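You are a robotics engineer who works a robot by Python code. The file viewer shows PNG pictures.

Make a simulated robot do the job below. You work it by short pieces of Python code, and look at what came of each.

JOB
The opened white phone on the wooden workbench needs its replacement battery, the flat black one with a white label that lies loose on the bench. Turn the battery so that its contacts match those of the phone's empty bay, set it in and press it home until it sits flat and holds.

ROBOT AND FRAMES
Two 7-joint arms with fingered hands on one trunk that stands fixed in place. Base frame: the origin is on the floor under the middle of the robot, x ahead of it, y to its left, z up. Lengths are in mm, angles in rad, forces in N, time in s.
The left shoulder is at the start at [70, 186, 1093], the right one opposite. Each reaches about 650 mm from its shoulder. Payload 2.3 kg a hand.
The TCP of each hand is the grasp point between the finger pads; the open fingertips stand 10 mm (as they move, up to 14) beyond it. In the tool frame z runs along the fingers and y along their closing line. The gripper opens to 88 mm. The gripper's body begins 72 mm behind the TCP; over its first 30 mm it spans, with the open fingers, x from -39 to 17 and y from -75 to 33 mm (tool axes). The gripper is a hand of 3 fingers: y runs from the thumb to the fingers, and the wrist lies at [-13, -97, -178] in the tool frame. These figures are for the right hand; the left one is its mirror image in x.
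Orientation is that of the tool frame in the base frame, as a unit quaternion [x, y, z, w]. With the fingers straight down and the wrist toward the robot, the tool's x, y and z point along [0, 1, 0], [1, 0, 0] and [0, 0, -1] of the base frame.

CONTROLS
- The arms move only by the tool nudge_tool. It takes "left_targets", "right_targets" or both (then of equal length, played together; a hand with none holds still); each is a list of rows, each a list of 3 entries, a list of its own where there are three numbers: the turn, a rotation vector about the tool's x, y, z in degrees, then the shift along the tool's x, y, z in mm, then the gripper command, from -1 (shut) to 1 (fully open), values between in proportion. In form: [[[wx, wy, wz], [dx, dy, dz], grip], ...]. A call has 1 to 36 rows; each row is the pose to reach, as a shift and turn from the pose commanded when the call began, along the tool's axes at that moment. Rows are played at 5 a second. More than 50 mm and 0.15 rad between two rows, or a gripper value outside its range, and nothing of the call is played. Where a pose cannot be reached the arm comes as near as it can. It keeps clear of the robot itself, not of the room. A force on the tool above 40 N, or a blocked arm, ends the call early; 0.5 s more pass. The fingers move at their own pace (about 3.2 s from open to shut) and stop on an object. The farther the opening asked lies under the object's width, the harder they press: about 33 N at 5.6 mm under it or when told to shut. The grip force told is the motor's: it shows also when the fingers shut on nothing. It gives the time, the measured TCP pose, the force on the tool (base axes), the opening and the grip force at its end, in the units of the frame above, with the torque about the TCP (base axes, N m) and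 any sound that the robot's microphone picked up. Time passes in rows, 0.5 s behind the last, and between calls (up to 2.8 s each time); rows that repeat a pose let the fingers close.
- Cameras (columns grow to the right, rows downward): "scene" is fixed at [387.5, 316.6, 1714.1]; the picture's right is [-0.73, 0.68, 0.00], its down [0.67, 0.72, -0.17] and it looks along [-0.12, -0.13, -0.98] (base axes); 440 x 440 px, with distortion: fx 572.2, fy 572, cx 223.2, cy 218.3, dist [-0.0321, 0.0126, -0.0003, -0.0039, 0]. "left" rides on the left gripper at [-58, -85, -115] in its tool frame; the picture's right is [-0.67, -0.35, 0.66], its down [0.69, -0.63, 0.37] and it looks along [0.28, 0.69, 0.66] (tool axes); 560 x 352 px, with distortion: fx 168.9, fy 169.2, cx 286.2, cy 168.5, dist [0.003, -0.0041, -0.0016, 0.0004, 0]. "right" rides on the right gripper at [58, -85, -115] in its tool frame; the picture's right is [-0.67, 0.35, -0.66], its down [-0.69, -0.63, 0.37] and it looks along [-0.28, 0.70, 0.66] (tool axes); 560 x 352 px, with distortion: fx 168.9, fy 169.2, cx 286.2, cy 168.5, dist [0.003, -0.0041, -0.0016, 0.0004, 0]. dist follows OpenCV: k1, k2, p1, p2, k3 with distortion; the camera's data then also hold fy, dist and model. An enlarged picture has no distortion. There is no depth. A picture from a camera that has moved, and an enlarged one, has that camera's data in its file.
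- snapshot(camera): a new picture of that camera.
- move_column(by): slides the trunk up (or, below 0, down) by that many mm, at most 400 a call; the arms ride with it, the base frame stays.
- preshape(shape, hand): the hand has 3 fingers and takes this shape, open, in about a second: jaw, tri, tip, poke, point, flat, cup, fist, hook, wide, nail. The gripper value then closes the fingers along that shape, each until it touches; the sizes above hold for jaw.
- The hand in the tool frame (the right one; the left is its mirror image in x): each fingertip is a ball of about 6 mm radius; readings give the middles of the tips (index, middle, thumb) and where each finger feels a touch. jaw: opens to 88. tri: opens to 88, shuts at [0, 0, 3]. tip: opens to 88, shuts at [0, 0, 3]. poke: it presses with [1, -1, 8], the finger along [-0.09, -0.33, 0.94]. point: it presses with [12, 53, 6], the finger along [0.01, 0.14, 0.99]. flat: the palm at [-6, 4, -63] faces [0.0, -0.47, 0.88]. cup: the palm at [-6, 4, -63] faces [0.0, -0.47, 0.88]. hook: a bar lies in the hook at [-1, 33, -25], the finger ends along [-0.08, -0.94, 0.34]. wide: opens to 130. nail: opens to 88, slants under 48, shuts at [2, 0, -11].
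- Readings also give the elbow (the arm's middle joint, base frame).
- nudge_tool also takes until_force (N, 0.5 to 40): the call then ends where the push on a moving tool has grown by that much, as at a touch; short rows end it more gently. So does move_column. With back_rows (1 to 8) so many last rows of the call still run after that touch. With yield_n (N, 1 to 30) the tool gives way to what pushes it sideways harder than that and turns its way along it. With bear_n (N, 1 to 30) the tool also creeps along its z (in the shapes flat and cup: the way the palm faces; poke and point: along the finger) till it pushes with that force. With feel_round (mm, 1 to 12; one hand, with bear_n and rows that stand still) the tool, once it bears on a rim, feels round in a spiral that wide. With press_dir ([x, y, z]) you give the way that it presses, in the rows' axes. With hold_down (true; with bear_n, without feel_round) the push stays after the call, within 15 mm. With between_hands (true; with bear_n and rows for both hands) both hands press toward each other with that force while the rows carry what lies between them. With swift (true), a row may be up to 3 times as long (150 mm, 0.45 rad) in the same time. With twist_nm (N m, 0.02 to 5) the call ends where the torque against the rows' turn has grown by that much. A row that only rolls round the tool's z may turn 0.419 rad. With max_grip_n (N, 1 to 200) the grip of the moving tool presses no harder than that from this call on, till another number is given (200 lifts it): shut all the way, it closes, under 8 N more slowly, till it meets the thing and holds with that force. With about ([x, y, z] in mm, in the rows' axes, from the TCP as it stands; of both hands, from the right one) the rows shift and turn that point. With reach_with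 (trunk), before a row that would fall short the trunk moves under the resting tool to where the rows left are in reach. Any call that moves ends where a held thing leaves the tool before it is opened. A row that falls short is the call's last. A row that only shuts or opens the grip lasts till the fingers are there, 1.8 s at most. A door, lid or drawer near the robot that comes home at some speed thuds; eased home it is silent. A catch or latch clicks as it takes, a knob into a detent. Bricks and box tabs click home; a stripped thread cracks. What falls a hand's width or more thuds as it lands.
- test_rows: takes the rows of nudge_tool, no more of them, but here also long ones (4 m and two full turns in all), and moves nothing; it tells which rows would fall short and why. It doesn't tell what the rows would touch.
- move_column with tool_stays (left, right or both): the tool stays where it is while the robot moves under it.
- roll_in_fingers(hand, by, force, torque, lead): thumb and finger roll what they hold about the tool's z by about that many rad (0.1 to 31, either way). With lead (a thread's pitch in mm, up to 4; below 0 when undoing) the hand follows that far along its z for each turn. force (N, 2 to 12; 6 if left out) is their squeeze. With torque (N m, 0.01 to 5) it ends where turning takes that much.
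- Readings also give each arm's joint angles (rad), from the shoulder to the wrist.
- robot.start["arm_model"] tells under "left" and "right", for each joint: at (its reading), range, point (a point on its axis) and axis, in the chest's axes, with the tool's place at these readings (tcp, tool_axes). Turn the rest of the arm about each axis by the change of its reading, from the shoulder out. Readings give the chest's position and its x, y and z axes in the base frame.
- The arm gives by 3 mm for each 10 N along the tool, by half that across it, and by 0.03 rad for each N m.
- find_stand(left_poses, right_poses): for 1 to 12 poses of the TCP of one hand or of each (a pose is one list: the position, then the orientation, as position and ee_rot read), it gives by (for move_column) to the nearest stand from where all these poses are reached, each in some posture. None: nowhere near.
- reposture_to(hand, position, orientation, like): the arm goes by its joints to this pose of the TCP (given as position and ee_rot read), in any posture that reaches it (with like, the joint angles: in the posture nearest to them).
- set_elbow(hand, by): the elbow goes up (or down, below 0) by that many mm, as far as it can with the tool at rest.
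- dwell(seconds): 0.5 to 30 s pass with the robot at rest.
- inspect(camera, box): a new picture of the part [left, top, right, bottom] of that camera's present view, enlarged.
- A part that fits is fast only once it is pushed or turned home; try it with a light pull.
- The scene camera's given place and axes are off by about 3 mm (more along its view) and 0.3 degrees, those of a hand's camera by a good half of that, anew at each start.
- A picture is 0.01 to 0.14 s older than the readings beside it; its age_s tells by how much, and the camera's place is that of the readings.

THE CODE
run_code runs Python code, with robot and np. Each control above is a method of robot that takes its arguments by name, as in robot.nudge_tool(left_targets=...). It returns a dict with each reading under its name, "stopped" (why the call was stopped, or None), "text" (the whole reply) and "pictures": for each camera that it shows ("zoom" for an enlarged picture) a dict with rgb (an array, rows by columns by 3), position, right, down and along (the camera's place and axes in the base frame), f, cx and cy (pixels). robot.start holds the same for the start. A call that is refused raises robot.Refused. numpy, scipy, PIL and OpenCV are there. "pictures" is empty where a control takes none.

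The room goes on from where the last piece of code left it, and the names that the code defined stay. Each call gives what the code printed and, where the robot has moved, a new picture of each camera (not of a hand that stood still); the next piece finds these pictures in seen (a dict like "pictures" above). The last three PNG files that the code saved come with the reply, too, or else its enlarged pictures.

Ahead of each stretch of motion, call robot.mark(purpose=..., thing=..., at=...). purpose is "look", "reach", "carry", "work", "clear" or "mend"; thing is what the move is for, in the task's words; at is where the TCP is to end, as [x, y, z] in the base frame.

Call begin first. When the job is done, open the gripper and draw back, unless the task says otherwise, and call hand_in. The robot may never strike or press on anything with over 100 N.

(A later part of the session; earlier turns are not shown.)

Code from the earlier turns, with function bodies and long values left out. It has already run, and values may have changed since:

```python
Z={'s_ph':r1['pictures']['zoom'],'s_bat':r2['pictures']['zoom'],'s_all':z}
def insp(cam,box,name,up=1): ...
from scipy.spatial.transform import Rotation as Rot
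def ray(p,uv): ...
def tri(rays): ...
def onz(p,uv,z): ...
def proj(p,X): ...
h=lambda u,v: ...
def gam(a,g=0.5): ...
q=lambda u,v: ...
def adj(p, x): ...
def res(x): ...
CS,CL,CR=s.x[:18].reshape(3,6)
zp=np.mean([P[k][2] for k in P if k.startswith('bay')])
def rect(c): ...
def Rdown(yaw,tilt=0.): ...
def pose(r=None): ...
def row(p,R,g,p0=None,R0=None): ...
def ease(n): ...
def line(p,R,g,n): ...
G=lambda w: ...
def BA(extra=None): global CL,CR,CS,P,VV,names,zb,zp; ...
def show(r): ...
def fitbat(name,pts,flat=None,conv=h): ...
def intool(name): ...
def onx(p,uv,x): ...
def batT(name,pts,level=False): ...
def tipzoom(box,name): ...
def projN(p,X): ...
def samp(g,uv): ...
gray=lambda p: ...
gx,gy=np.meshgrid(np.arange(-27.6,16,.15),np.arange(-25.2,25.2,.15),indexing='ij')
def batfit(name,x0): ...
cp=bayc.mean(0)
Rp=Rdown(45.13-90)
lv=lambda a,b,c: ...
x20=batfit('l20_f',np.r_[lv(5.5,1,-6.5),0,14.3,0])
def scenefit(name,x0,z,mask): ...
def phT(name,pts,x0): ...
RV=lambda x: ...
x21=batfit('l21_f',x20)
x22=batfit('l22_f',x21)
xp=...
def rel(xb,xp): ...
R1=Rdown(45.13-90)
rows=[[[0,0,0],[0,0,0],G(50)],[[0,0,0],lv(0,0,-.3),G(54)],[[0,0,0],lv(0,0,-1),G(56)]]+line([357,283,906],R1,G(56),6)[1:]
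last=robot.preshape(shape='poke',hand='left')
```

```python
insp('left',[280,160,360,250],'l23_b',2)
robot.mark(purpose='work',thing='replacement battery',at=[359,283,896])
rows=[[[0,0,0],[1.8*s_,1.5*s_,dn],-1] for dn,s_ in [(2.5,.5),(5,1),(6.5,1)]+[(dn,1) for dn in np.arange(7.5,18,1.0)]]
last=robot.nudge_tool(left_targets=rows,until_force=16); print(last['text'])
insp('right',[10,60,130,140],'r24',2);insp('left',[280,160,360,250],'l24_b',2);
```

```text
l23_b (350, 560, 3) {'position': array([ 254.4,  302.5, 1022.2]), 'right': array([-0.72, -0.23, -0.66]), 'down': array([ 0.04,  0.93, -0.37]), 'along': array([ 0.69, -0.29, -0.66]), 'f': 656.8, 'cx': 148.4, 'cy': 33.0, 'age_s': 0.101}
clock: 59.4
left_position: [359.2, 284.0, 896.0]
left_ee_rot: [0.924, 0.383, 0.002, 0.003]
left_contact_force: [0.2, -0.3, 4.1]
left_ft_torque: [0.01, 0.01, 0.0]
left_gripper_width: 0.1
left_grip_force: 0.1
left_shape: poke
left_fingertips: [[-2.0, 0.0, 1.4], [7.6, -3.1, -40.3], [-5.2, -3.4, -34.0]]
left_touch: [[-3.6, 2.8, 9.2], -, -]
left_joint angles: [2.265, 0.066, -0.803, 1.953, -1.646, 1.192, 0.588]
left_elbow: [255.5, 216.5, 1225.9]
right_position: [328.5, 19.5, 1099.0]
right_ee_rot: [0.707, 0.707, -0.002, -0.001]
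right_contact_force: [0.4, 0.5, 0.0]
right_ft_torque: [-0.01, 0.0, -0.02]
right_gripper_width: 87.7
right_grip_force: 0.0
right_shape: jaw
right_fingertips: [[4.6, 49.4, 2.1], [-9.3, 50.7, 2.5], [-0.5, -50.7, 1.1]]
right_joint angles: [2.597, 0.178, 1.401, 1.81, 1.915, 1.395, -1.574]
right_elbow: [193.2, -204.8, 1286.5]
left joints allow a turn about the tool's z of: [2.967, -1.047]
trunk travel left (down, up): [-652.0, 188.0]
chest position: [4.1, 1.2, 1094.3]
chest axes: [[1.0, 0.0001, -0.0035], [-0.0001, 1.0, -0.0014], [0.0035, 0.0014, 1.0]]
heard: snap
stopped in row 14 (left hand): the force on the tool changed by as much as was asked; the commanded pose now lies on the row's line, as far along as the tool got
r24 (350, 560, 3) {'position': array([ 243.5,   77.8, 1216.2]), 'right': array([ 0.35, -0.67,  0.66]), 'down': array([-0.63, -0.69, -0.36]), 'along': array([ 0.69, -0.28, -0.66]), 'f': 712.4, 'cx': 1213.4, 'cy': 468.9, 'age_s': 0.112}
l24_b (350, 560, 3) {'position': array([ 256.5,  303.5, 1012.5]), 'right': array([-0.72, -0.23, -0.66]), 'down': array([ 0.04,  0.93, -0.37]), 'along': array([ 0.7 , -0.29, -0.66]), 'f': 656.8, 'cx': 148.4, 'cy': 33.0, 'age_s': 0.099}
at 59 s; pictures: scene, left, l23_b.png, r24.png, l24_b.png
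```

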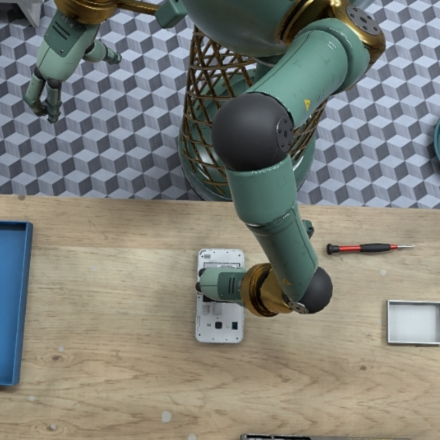

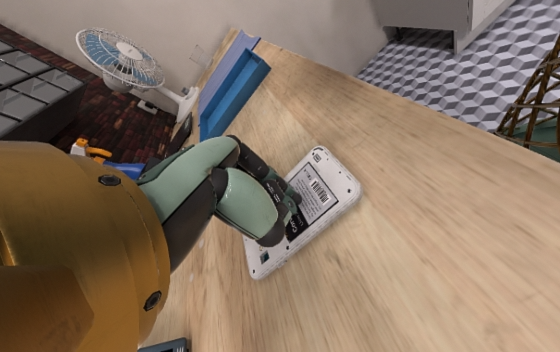

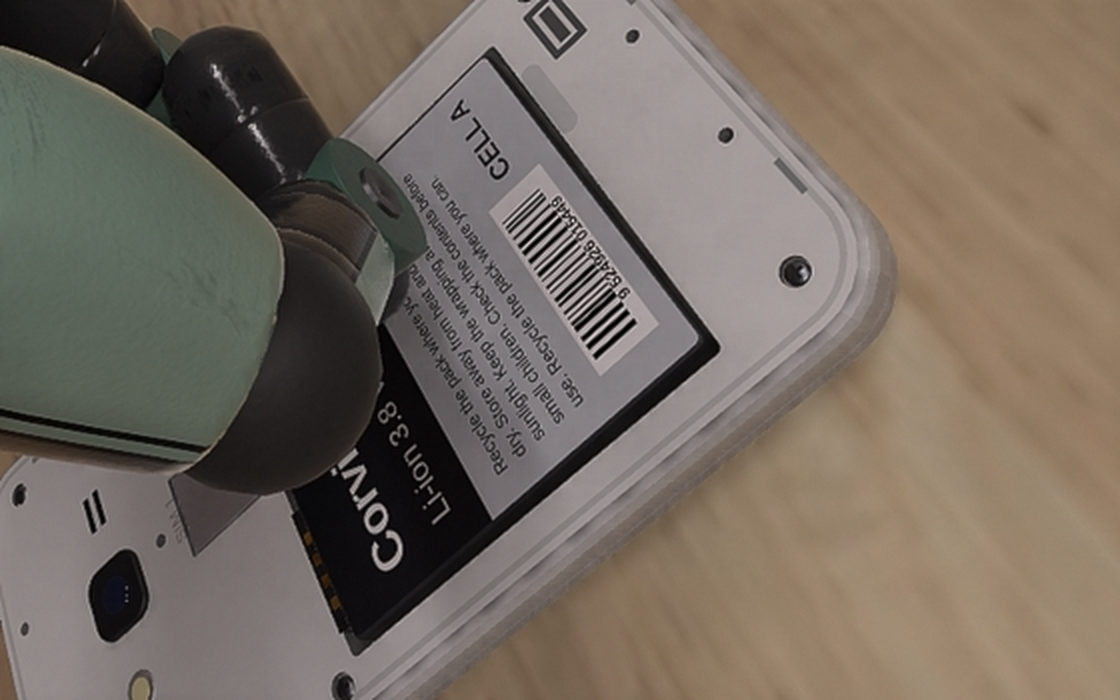

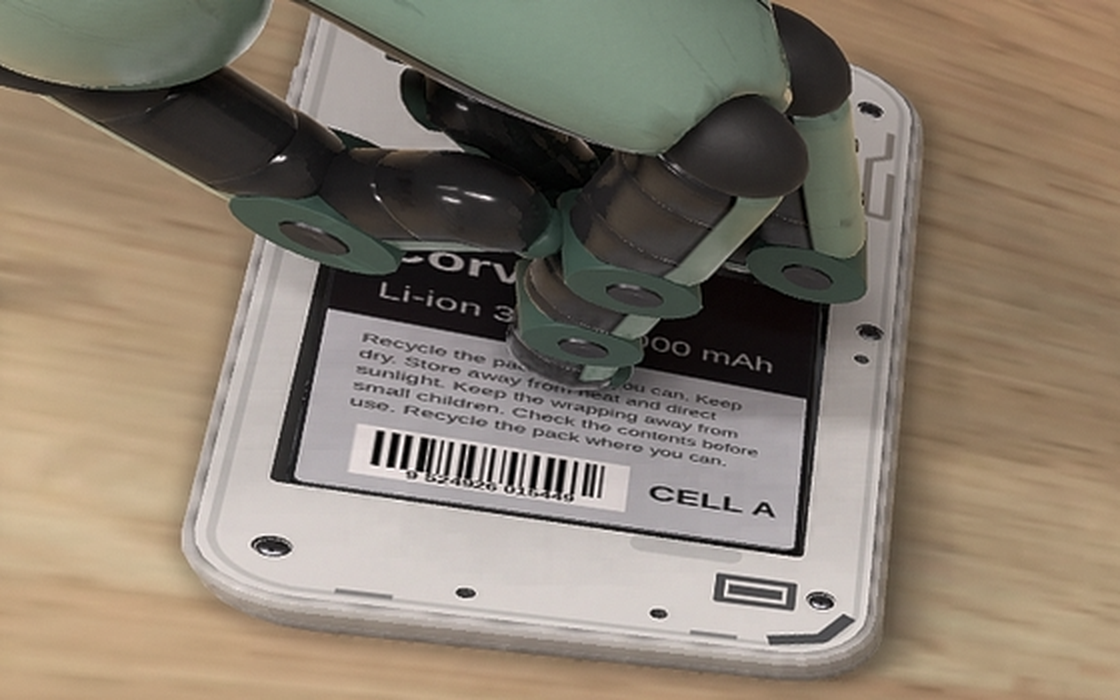

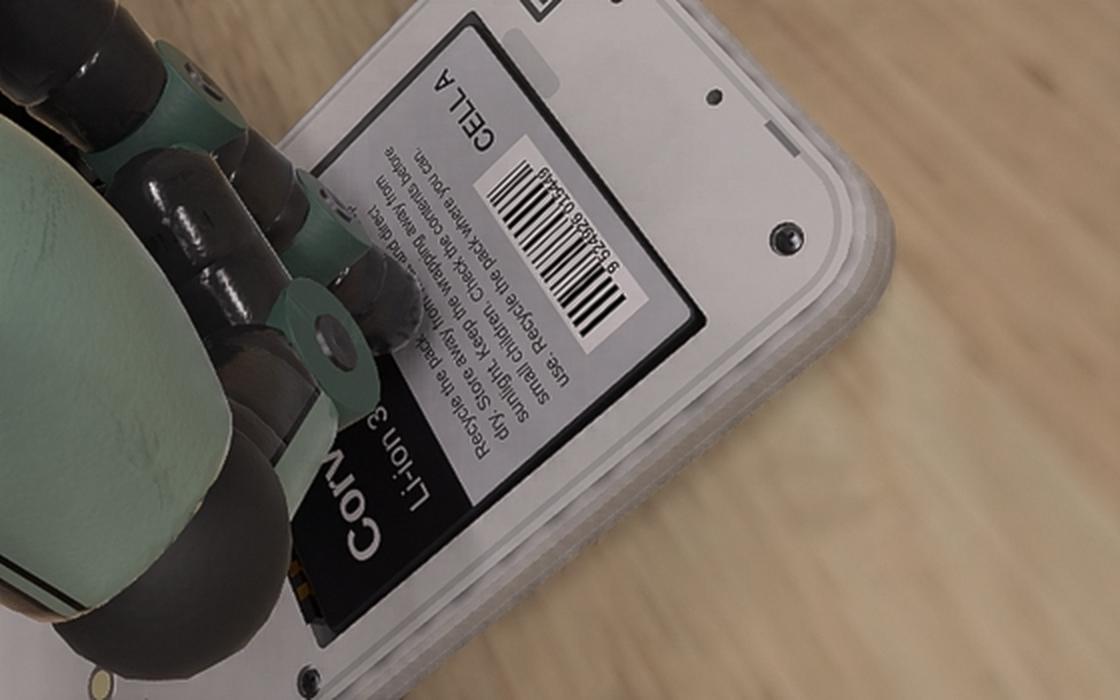

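```python
robot.mark(purpose='clear',thing='replacement battery',at=[300,370,1020])
p0,R0=pose(); pe=np.array([300,370,1020.]); rv=(R0.inv()*Rdown(-25)).as_rotvec(); rows=[]
for s_ in ease(9):
    p=p0+(pe-p0)*np.array([s_**1.6,s_**1.6,s_]); rows.append(row(p,R0*Rot.from_rotvec(rv*s_**1.6),1 if s_>.1 else -1))
last=robot.nudge_tool(left_targets=rows); show(last)
last=robot.preshape(shape='jaw',hand='left'); show(last)
insp('scene',[184,240,264,320],'s25',2);insp('right',[10,60,130,140],'r25',2)
u=proj(robot.snapshot(camera='left')['pictures']['left'],cp); print(u)
insp('left',[int(u[0])-48,int(u[1])-30,int(u[0])+48,int(u[1])+30],'l25',2);
```

```text
stopped: None
clock: 61.6
left_position: [299.2, 369.7, 1020.6]
left_ee_rot: [0.844, 0.537, -0.001, -0.002]
left_contact_force: [0.6, -0.3, 0.1]
left_ft_torque: [-0.04, -0.03, 0.05]
left_gripper_width: 0.1
left_grip_force: 0.0
left_shape: poke
left_fingertips: [[-2.0, 0.0, 1.4], [7.6, -3.1, -40.3], [-5.2, -3.4, -34.0]]
left_joint angles: [2.58, 0.065, -1.286, 1.902, -1.957, 1.408, 0.96]
left_elbow: [199.3, 222.5, 1281.4]
left joints allow a turn about the tool's z of: [3.142, -0.698]
stopped: None
clock: 62.5
left_position: [299.3, 369.5, 1020.2]
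left_ee_rot: [0.844, 0.536, -0.002, -0.003]
left_contact_force: [-0.8, -0.3, 0.2]
left_ft_torque: [0.0, -0.02, 0.0]
left_gripper_width: 80.0
left_grip_force: 0.1
left_shape: jaw
left_fingertips: [[-4.9, 46.2, 2.4], [9.5, 43.4, 4.0], [0.1, -46.9, 2.4]]
left_joint angles: [2.58, 0.063, -1.286, 1.904, -1.957, 1.408, 0.96]
left_elbow: [199.3, 222.5, 1281.4]
s25 (440, 440, 3) {'position': array([ 387.5,  316.6, 1714.1]), 'right': array([-0.73,  0.68,  0.  ]), 'down': array([ 0.67,  0.72, -0.17]), 'along': array([-0.12, -0.13, -0.98]), 'f': 3139.5, 'cx': 215.0, 'cy': -119.3, 'age_s': 0.127}
r25 (350, 560, 3) {'position': array([ 243.8,   77.6, 1216.3]), 'right': array([ 0.35, -0.67,  0.66]), 'down': array([-0.63, -0.69, -0.36]), 'along': array([ 0.69, -0.28, -0.66]), 'f': 712.4, 'cx': 1213.4, 'cy': 468.9, 'age_s': 0.122}
[342.8  159.06]
l25 (350, 560, 3) {'position': array([ 197.1,  351.5, 1136.5]), 'right': array([-0.61, -0.46, -0.65]), 'down': array([-0.28,  0.89, -0.36]), 'along': array([ 0.74, -0.03, -0.67]), 'f': 986.0, 'cx': -45.4, 'cy': 229.9, 'age_s': 0.109}
at 63 s; pictures: scene, left, s25.png, r25.png, l25.png
```

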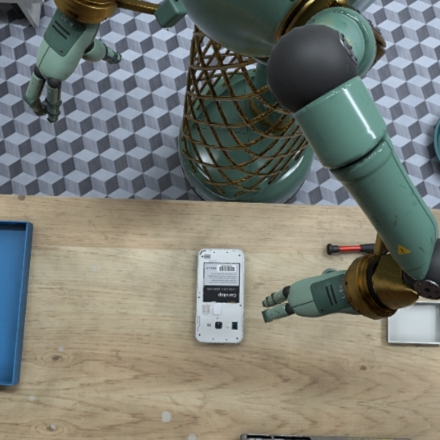

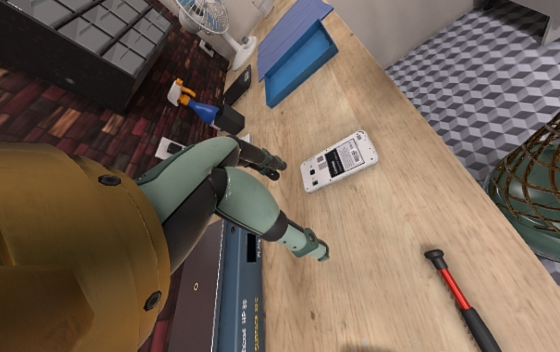

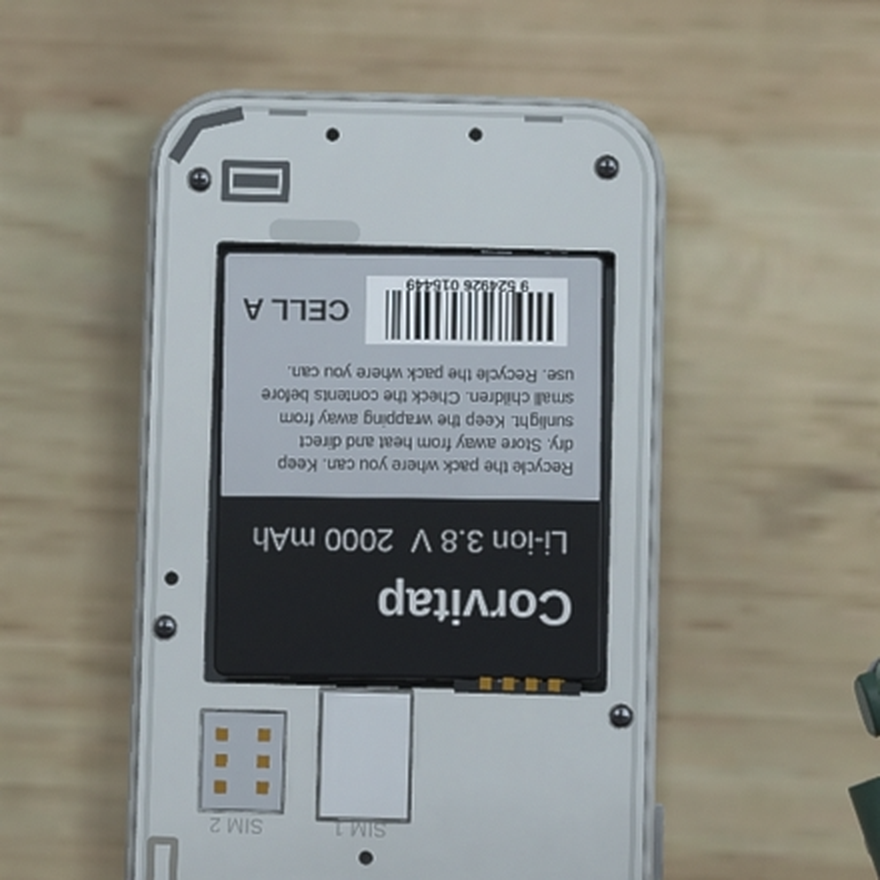

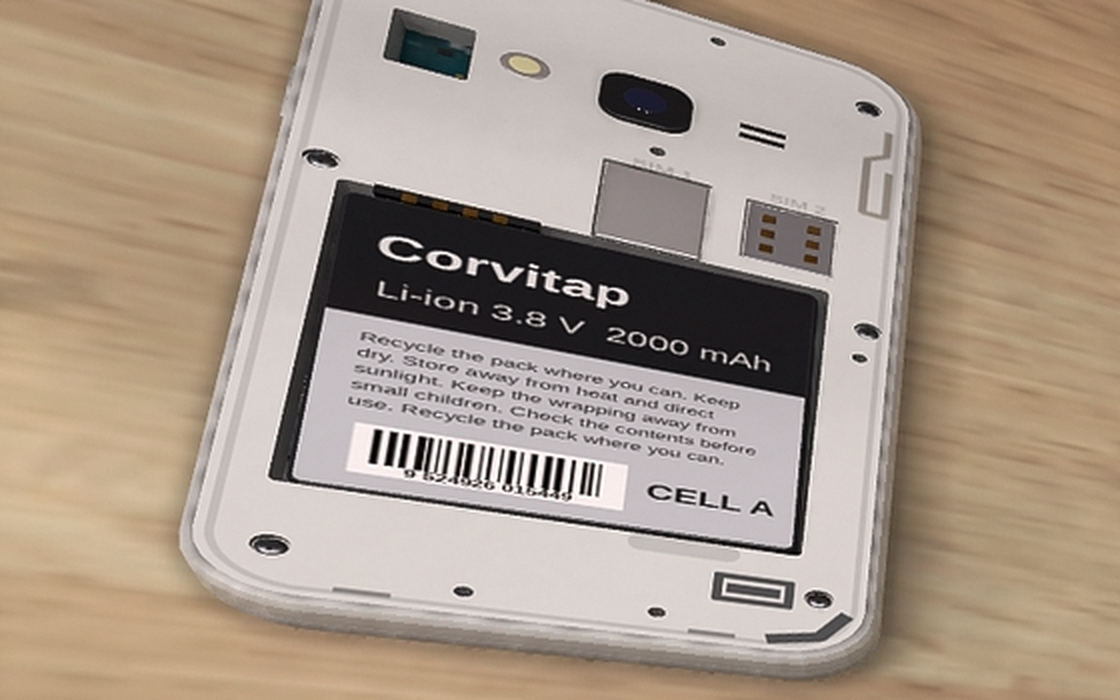

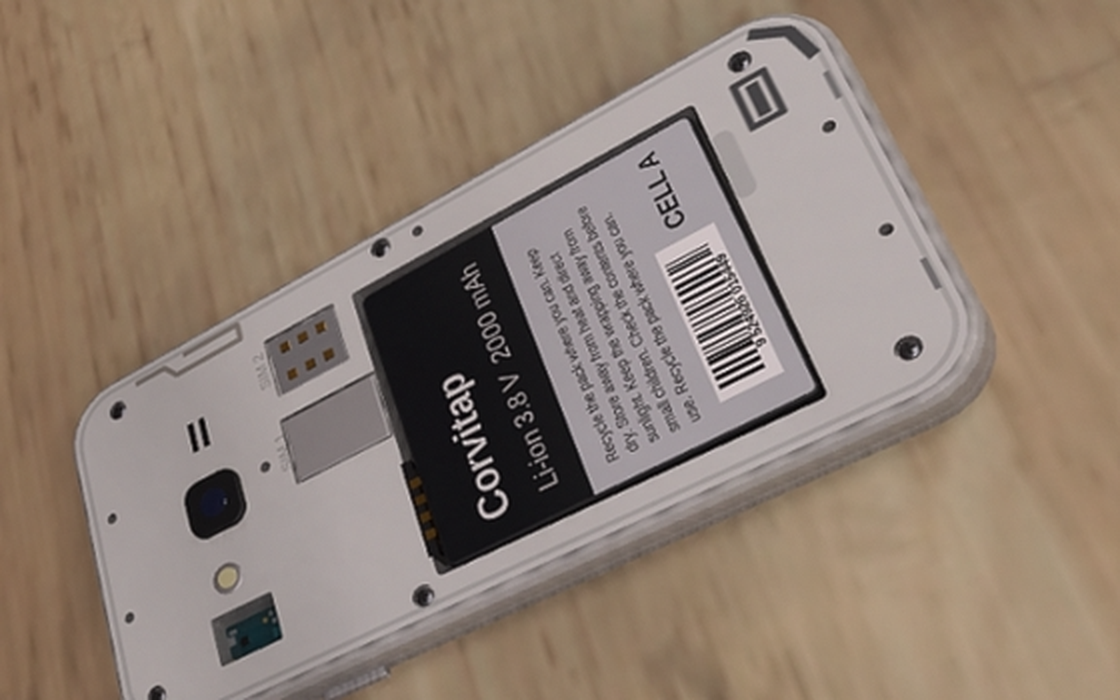

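Request:
hand_in()

```text
Handed in.
```

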